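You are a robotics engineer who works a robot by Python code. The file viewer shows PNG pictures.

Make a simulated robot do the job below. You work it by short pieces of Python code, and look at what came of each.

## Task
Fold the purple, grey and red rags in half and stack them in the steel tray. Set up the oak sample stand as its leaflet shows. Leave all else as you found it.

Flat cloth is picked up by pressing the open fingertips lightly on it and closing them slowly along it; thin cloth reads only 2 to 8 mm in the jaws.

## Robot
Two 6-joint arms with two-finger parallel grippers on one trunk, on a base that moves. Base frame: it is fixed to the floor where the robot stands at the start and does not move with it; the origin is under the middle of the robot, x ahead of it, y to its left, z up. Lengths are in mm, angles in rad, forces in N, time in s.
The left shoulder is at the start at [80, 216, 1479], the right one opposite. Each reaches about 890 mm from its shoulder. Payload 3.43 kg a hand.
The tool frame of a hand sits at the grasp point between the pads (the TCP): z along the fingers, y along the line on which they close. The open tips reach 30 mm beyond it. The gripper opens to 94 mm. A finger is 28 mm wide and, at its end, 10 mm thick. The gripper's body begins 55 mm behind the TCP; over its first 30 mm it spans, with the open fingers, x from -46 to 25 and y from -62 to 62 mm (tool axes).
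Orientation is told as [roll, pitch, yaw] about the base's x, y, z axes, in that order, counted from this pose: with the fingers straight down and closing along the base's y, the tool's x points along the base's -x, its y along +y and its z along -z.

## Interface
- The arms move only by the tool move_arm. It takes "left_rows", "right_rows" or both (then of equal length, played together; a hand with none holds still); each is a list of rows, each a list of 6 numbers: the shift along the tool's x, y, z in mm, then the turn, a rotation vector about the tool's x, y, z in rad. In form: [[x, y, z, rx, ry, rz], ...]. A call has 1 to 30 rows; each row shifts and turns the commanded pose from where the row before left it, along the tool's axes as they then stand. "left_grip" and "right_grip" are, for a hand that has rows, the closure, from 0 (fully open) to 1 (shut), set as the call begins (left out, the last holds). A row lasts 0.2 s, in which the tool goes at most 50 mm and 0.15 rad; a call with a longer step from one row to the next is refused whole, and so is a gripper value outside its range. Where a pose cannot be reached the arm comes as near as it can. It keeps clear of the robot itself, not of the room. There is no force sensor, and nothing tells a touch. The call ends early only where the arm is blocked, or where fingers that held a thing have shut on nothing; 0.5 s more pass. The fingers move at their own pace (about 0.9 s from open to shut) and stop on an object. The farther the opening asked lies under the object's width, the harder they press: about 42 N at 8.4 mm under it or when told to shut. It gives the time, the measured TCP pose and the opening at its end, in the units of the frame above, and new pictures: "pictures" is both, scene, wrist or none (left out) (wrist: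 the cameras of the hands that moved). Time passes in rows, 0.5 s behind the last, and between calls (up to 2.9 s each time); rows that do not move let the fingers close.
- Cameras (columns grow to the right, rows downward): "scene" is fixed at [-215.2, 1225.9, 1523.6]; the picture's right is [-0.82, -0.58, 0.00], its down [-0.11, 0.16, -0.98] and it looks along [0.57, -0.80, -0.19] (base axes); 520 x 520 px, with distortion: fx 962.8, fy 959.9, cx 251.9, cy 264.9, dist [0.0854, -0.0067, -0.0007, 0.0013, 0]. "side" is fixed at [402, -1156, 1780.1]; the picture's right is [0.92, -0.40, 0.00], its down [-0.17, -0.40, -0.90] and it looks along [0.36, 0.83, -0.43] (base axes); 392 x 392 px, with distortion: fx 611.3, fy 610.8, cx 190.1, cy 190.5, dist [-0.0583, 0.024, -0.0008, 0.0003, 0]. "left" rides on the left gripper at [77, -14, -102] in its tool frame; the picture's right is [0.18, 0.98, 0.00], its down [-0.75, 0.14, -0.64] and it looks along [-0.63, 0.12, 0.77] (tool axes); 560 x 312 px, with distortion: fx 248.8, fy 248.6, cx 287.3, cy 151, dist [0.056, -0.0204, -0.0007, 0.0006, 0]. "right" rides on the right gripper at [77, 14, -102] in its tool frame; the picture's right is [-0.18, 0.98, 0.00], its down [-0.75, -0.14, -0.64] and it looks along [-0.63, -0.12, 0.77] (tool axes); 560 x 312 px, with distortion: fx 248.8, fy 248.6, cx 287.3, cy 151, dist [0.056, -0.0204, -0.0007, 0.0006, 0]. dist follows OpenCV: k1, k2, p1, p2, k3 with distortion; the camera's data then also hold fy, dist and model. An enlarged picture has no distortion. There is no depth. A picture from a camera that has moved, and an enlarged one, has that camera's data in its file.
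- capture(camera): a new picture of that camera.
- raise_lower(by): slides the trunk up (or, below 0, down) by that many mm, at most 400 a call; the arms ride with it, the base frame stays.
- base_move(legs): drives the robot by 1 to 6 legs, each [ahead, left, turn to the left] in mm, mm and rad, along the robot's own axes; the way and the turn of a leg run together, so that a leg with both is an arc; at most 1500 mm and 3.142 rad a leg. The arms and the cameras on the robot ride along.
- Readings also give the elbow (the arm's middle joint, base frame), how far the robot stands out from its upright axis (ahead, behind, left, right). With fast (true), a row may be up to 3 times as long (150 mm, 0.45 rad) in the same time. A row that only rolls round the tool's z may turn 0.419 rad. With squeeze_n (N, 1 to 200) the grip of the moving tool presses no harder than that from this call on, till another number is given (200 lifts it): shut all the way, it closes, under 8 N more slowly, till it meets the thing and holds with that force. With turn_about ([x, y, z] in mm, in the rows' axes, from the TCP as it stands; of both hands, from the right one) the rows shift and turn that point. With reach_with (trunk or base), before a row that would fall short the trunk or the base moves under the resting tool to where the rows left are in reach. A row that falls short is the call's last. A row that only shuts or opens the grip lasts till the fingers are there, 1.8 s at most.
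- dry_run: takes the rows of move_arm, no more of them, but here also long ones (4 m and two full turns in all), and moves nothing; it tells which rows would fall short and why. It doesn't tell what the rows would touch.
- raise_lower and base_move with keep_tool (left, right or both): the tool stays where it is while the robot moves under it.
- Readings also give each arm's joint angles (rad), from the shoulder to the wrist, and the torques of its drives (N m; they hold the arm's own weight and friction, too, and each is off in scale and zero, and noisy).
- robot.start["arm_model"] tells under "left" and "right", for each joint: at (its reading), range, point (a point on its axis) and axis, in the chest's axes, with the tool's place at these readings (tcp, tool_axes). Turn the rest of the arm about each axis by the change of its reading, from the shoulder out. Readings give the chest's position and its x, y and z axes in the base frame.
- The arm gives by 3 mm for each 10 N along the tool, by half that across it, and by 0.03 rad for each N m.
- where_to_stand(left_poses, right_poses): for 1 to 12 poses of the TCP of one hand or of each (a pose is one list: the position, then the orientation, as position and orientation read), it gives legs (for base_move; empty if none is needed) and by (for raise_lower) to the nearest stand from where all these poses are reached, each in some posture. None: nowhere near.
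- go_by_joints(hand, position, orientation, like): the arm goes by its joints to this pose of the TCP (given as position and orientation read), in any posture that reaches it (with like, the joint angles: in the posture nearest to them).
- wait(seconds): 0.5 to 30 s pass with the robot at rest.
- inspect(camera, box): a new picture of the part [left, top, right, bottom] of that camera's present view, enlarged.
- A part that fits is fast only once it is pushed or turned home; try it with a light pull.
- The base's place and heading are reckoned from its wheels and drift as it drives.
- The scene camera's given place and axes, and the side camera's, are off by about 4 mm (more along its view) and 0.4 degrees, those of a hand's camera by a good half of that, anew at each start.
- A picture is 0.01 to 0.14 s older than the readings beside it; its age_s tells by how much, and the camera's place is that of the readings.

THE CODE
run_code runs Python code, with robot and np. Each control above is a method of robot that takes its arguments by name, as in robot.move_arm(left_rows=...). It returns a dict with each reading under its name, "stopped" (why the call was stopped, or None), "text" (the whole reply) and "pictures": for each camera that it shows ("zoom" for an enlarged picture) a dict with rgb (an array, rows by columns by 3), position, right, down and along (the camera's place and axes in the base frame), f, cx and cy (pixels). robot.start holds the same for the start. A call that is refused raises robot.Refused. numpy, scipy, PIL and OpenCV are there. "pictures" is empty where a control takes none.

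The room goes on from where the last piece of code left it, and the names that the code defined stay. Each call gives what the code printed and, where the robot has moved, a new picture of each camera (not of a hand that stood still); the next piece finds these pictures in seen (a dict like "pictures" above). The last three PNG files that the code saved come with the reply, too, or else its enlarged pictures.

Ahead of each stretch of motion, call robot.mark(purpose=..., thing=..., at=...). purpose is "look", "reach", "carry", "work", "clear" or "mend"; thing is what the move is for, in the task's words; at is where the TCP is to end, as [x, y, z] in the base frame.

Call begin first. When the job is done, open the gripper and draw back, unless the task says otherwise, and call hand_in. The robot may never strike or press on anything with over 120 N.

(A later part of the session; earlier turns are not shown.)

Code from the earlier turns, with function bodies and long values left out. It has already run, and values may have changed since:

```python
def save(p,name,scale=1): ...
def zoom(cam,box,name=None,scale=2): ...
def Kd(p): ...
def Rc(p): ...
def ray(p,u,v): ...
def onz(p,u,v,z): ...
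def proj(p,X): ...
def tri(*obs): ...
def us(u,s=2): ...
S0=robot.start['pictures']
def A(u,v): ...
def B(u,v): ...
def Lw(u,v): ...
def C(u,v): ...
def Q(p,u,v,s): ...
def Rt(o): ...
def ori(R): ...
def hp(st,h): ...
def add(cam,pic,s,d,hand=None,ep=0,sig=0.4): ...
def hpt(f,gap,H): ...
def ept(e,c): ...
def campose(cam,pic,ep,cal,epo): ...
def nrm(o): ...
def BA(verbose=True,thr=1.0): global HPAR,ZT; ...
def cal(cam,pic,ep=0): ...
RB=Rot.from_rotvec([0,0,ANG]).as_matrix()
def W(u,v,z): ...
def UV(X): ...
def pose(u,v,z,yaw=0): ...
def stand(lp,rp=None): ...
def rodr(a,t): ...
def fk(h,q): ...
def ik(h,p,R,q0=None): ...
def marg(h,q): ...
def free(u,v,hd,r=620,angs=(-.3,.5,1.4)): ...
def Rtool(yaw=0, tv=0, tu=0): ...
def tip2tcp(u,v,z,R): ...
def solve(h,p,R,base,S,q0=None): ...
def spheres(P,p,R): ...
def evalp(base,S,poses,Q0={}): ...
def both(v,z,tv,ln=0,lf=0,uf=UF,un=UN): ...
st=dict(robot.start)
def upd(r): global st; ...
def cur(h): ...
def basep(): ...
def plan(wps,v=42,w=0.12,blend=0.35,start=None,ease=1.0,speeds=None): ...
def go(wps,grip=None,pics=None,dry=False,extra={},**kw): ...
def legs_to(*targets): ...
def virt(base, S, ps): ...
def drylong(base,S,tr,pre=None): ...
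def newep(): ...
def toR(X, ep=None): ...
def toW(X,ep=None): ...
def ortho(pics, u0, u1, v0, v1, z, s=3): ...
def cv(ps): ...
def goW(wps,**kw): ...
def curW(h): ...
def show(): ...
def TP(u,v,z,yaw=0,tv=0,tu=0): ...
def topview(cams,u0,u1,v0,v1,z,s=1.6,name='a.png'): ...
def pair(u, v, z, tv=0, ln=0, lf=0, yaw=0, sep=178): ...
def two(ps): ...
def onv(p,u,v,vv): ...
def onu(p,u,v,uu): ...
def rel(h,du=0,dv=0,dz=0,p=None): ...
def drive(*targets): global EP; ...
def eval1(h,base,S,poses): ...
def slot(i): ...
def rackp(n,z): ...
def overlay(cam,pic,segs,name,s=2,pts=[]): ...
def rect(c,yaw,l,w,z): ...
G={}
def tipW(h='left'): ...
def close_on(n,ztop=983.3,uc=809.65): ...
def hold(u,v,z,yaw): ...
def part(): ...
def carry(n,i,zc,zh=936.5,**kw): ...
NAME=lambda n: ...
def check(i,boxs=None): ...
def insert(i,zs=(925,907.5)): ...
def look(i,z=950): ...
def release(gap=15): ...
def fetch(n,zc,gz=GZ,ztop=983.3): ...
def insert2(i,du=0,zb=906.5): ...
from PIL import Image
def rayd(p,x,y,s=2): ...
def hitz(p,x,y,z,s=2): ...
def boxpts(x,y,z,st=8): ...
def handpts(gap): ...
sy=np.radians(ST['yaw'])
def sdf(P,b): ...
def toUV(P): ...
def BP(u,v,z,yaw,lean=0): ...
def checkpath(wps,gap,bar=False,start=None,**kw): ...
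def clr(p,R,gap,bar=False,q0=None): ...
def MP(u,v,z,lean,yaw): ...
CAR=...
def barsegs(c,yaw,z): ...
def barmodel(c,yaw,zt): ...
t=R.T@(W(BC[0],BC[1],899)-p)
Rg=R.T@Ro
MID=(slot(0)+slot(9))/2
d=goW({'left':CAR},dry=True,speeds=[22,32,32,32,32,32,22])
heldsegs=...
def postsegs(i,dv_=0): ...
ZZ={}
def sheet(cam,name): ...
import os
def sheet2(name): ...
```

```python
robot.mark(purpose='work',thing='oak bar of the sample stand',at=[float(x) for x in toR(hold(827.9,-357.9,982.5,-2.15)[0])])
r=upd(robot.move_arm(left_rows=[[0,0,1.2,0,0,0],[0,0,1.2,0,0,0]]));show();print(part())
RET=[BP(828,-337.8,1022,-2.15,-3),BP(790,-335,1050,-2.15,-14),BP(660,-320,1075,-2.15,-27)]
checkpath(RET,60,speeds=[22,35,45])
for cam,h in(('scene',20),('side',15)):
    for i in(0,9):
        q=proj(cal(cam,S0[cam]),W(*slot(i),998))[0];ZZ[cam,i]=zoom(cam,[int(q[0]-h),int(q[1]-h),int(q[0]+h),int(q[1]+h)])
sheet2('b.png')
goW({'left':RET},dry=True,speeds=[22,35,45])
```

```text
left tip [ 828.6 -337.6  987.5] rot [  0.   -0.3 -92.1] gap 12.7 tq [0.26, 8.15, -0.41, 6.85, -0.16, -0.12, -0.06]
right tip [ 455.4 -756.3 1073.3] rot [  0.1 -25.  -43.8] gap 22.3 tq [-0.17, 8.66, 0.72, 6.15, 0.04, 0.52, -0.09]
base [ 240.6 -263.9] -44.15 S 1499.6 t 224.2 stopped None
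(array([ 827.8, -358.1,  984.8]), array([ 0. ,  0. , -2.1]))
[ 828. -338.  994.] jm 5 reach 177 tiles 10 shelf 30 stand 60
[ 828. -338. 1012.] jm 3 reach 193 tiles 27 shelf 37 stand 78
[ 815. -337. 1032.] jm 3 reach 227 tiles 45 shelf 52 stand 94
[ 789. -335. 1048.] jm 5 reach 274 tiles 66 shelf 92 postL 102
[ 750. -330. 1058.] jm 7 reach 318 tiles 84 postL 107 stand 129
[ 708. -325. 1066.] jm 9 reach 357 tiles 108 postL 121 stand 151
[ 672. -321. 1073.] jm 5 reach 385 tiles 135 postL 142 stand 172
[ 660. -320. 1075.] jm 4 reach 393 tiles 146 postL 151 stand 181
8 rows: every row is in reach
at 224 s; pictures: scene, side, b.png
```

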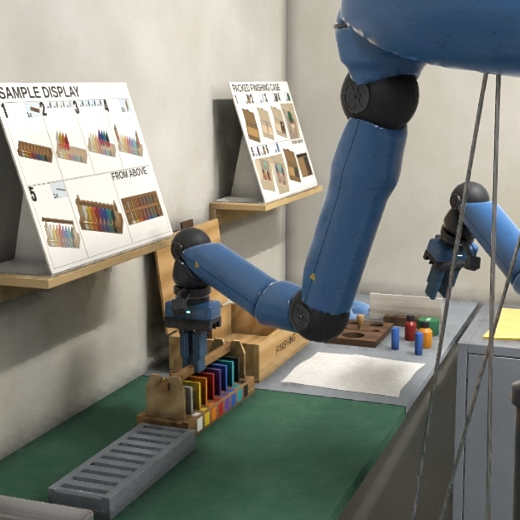

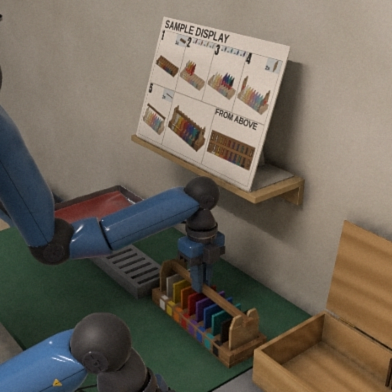

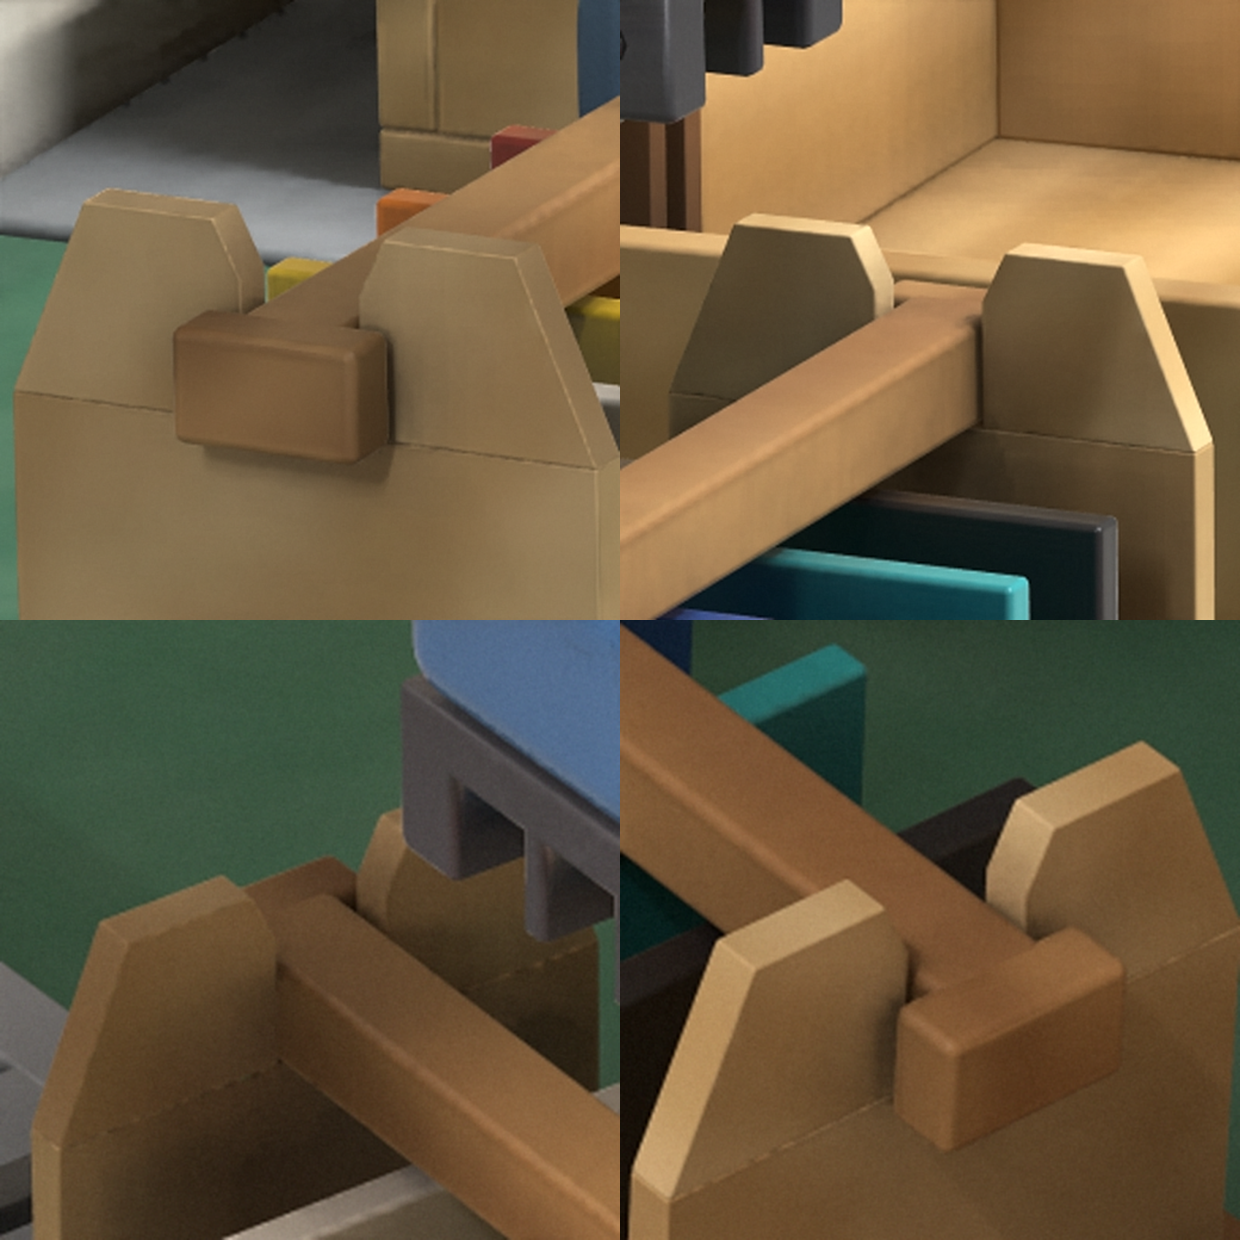

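```python
RET=[BP(828,-337.8,1022,-2.15,-3),BP(790,-335,1050,-2.15,-14),BP(690,-322,1068,-2.15,-27)]
robot.mark(purpose='clear',thing='oak bar of the sample stand',at=[float(x) for x in toR(RET[-1][0])])
upd(robot.move_arm(left_rows=[[0,0,-2.2,0,0,0],[0]*6,[0]*6],left_grip=1-26/94));show()
if st and tipW()[0][2]<992:
    rows,_=plan({'left':cv(RET)},speeds=[22,35,45])
    r=upd(robot.move_arm(left_rows=rows['left_rows'],right_rows=[[0]*6]*len(rows['left_rows']),left_grip=0,right_grip=0,pictures='both'));show()
zoom('scene',[125,325,265,445],'a.png',2);zoom('side',[145,240,275,370],'b.png',2.5);zoom('side',[30,165,150,255],'c.png',2.5)
```

```text
left tip [ 829.  -337.7  985.8] rot [  0.   -0.3 -92.1] gap 25.7 tq [-0.37, 11.25, -0.57, 9.11, -0.1, -0.01, -0.07]
right tip [ 456.5 -756.4 1073. ] rot [  0.  -24.9 -43.8] gap 22.3 tq [0.06, 9.5, 0.95, 6.39, 0.03, 0.45, -0.07]
base [ 240.6 -263.9] -44.15 S 1499.4 t 224.8 stopped None
left tip [ 688.7 -321.9 1068.4] rot [ 26.8   0.1 -92. ] gap 94.1 tq [-0.51, 1.89, -0.43, 9.33, -0.51, 0.31, -0.06]
right tip [ 456.1 -756.6 1073. ] rot [  0.  -24.9 -43.8] gap 94.1 tq [-0.18, 9.03, 0.79, 6.33, 0.04, 0.45, -0.04]
base [ 240.6 -263.9] -44.15 S 1499.5 t 227.3 stopped None
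at 227 s; pictures: scene, right, left, side, a.png, b.png, c.png
```

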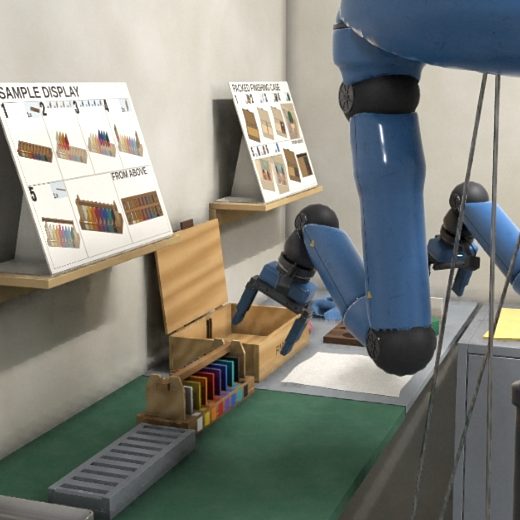

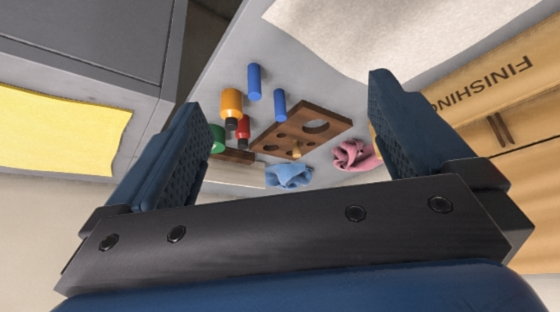

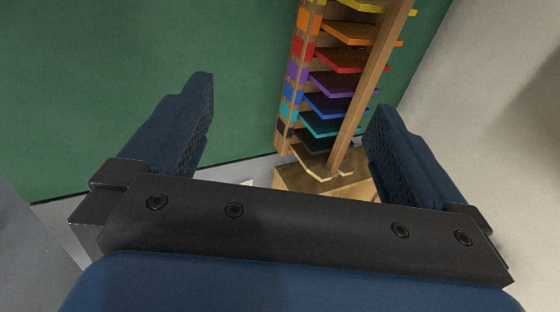

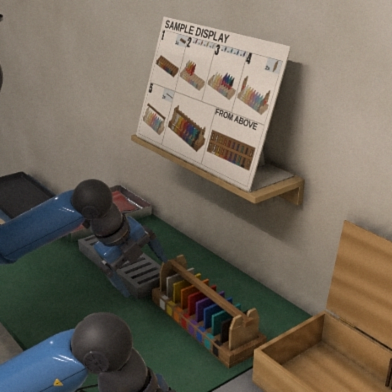

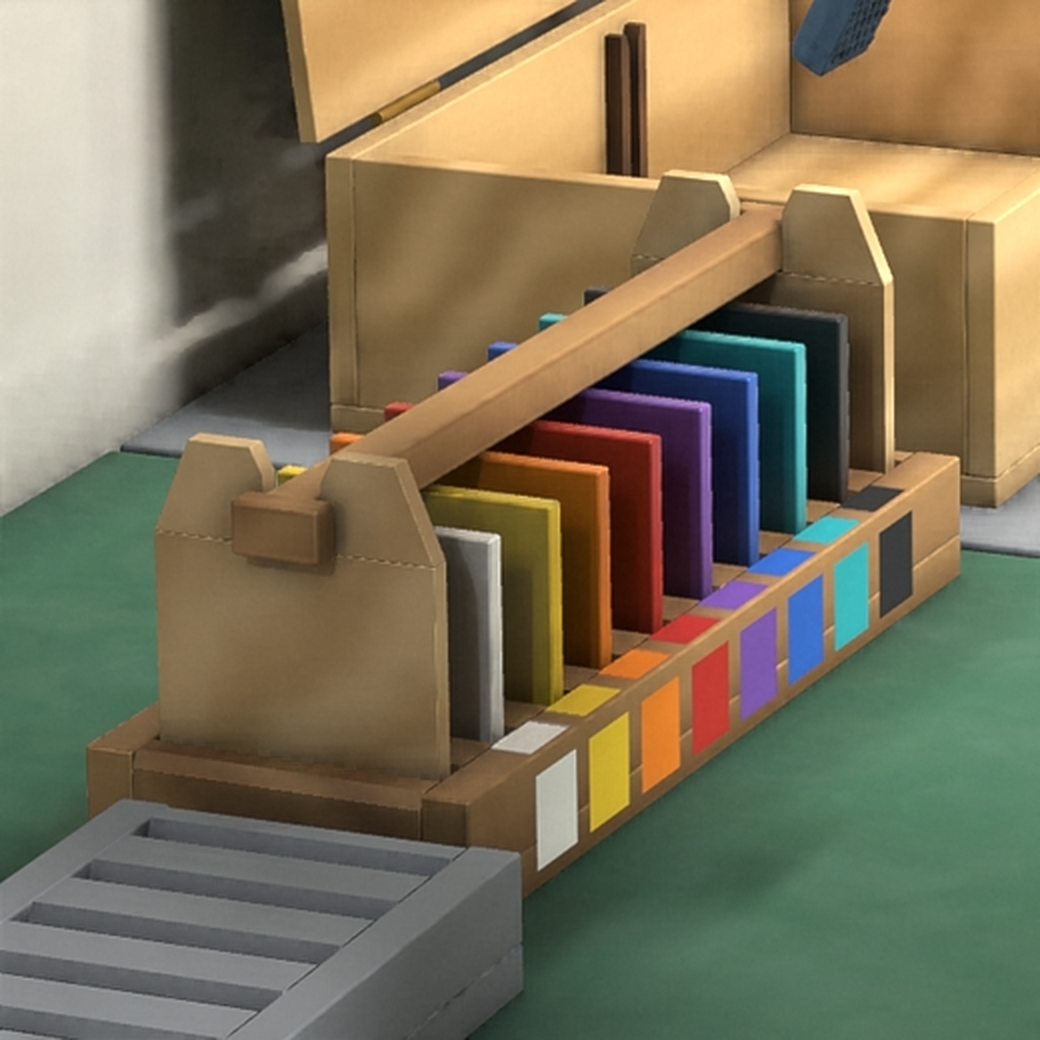

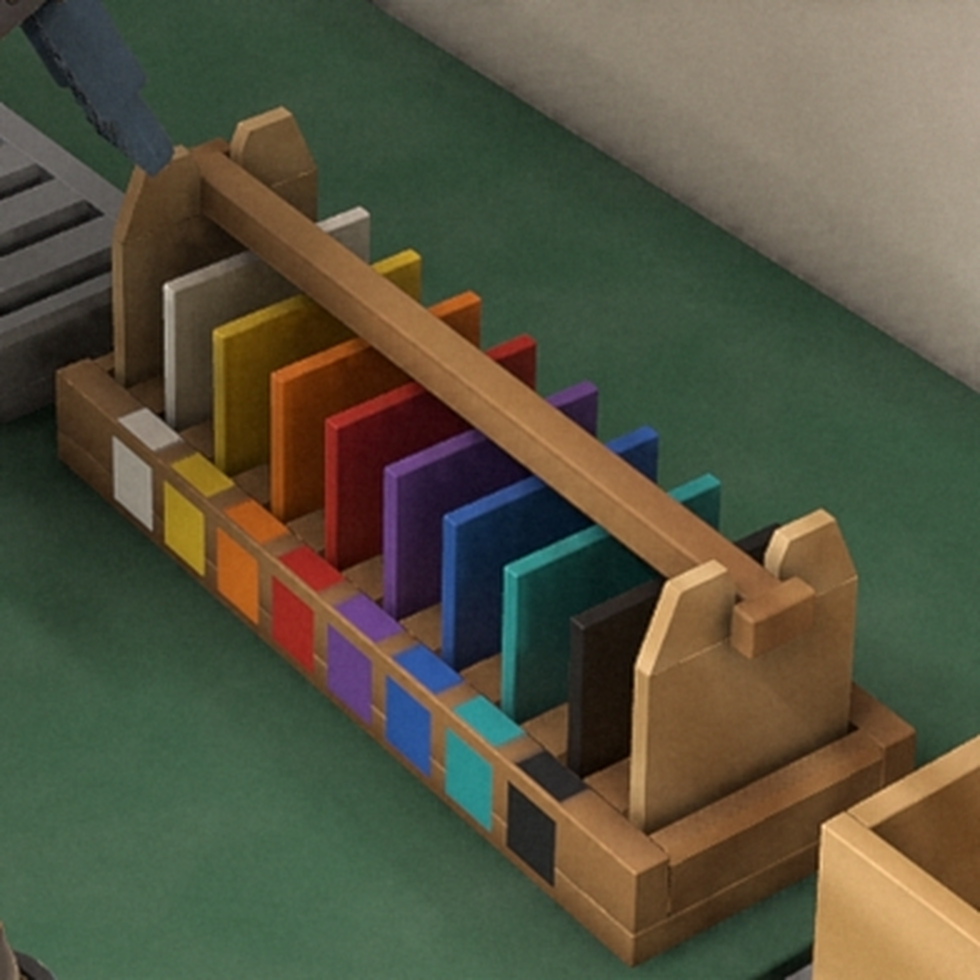

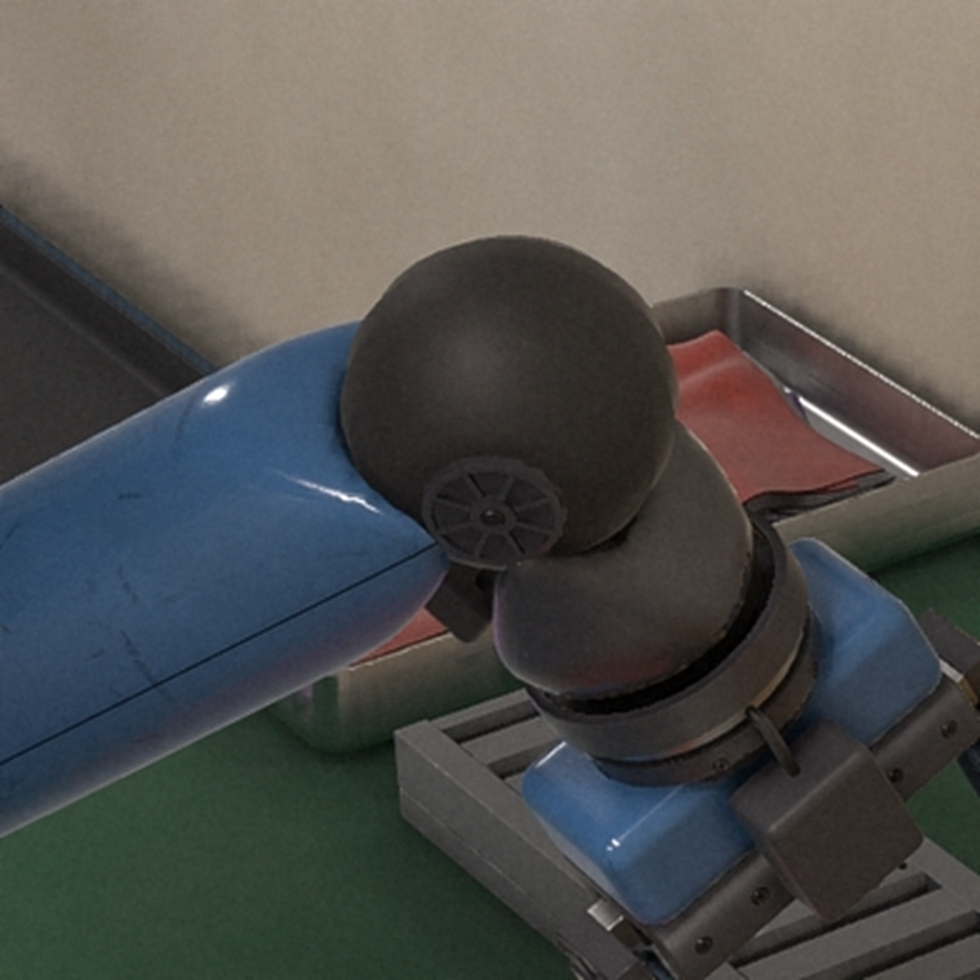

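```python
zoom('scene',[15,160,175,265],'a.png',2.4)
a=robot.capture(camera='scene')['pictures']['scene']['rgb'];b=robot.capture(camera='side')['pictures']['side']['rgb']
Image.fromarray(np.hstack([S0['scene']['rgb'],a])).resize((1560,780),Image.LANCZOS).save('b.png')
Image.fromarray(np.hstack([S0['side']['rgb'],b])).resize((1568,784),Image.LANCZOS).save('c.png')
```

```text
at 227 s; pictures: a.png, b.png, c.png
```

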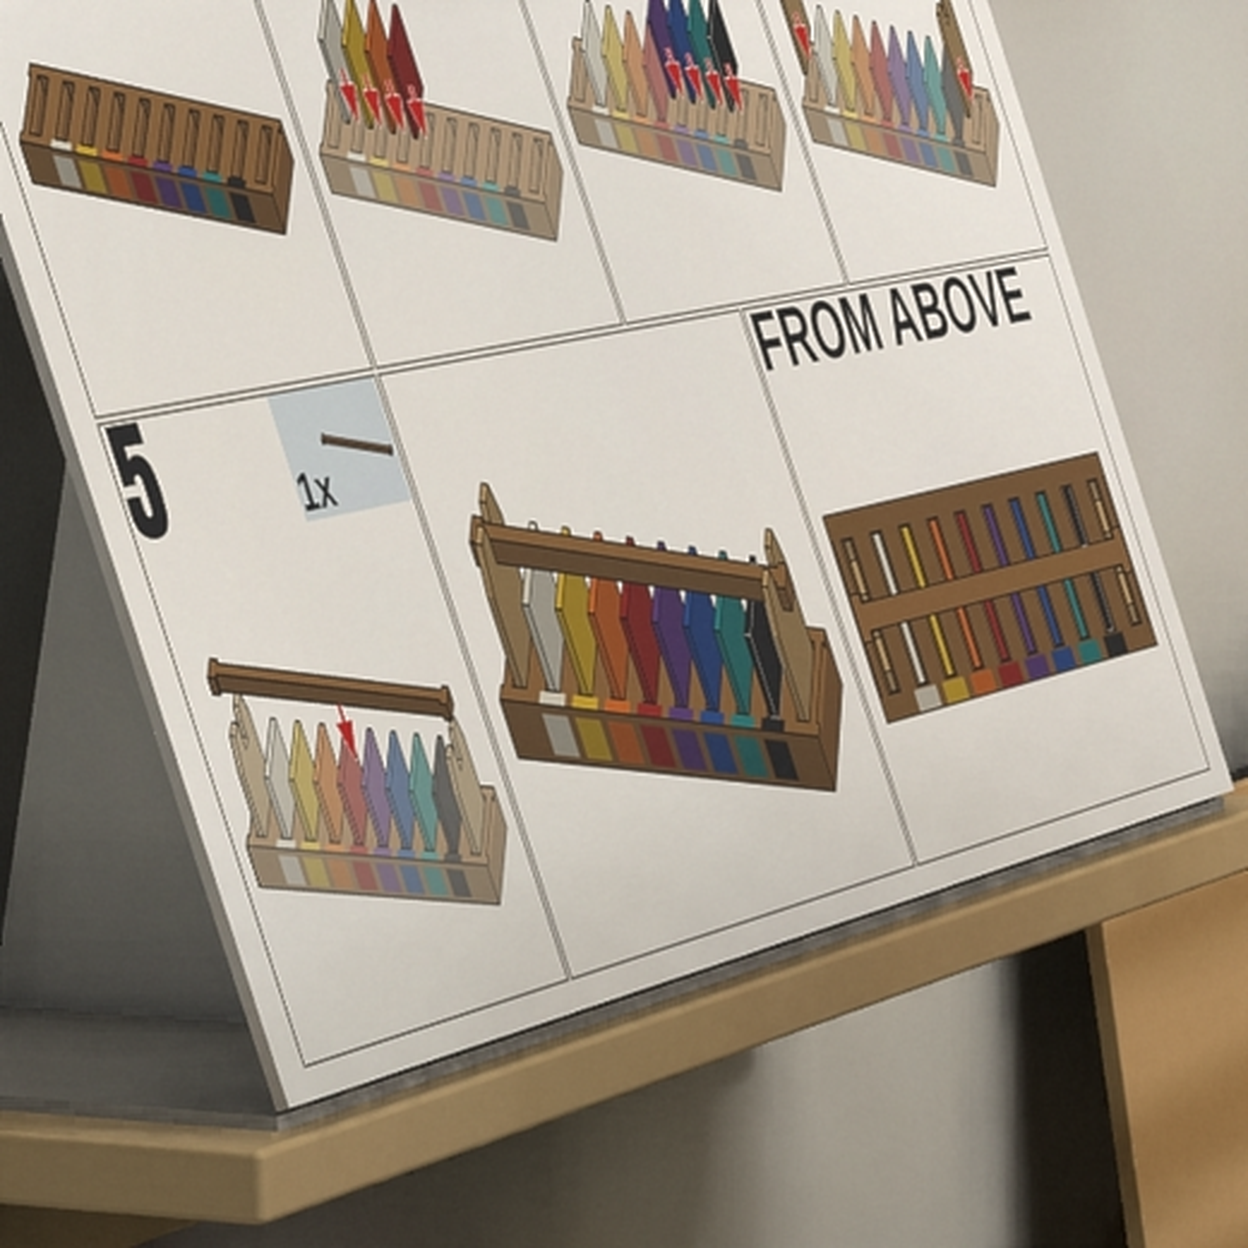

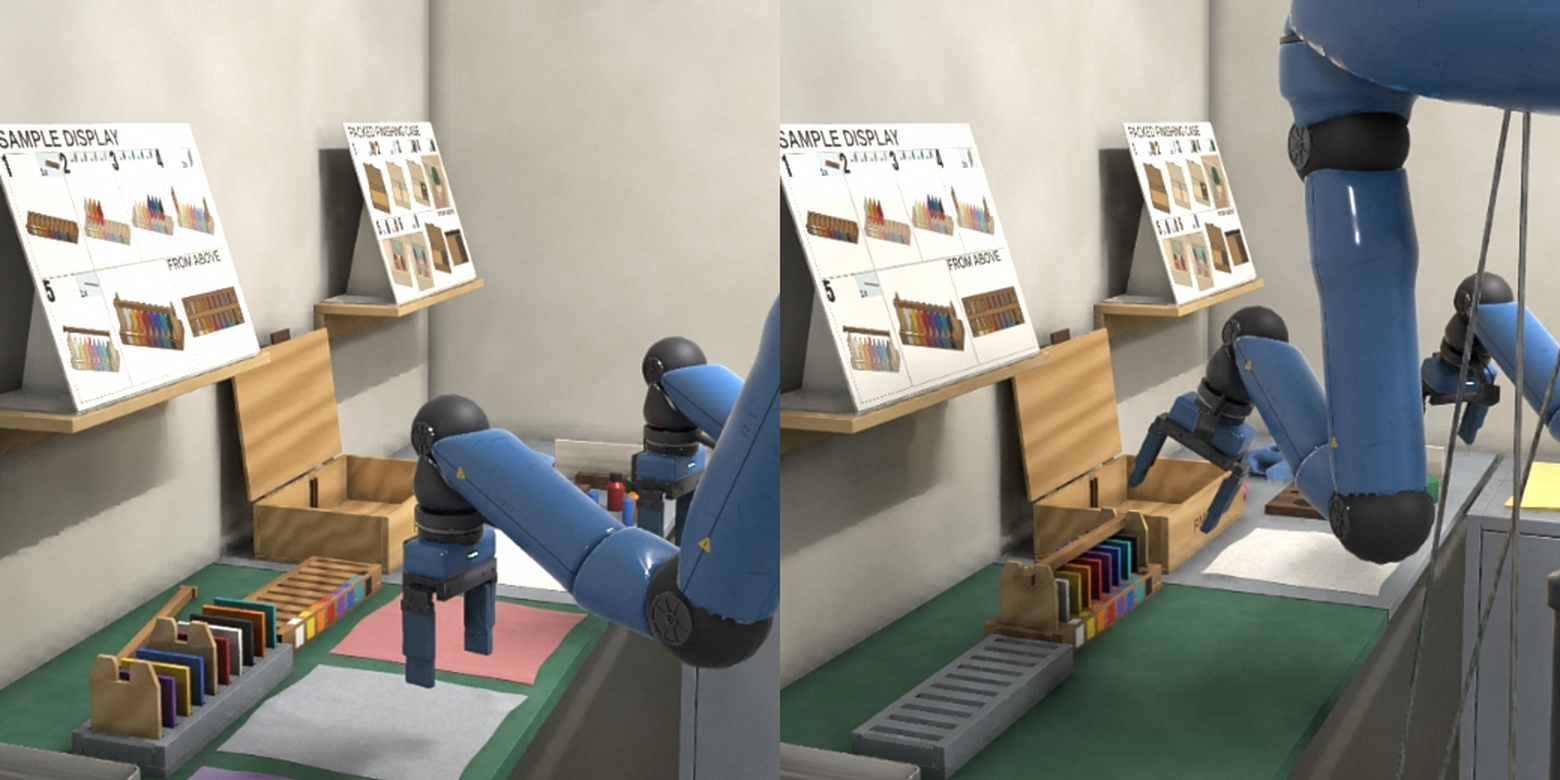

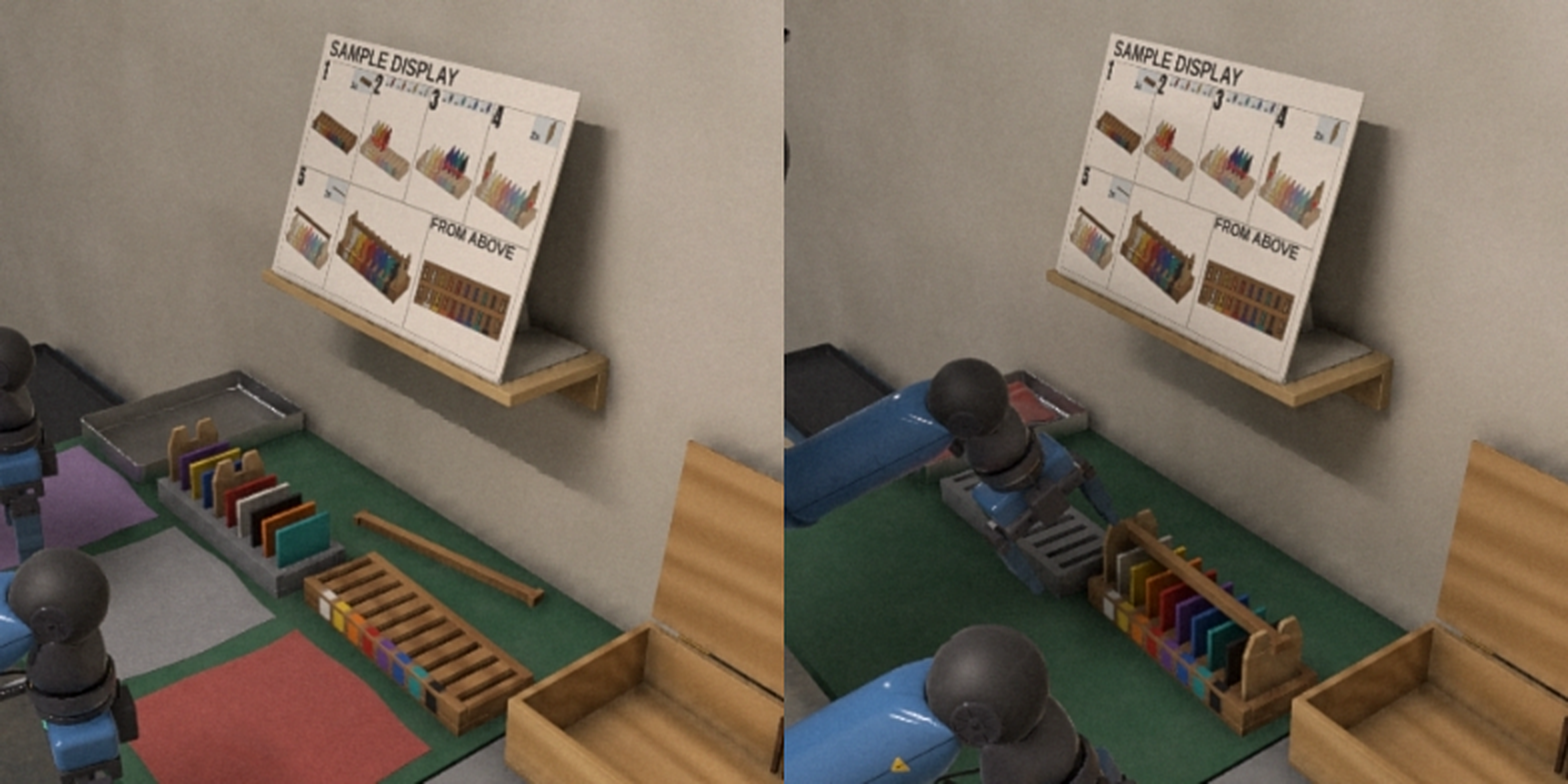

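Request:
hand_in()

```text
Handed in.
```

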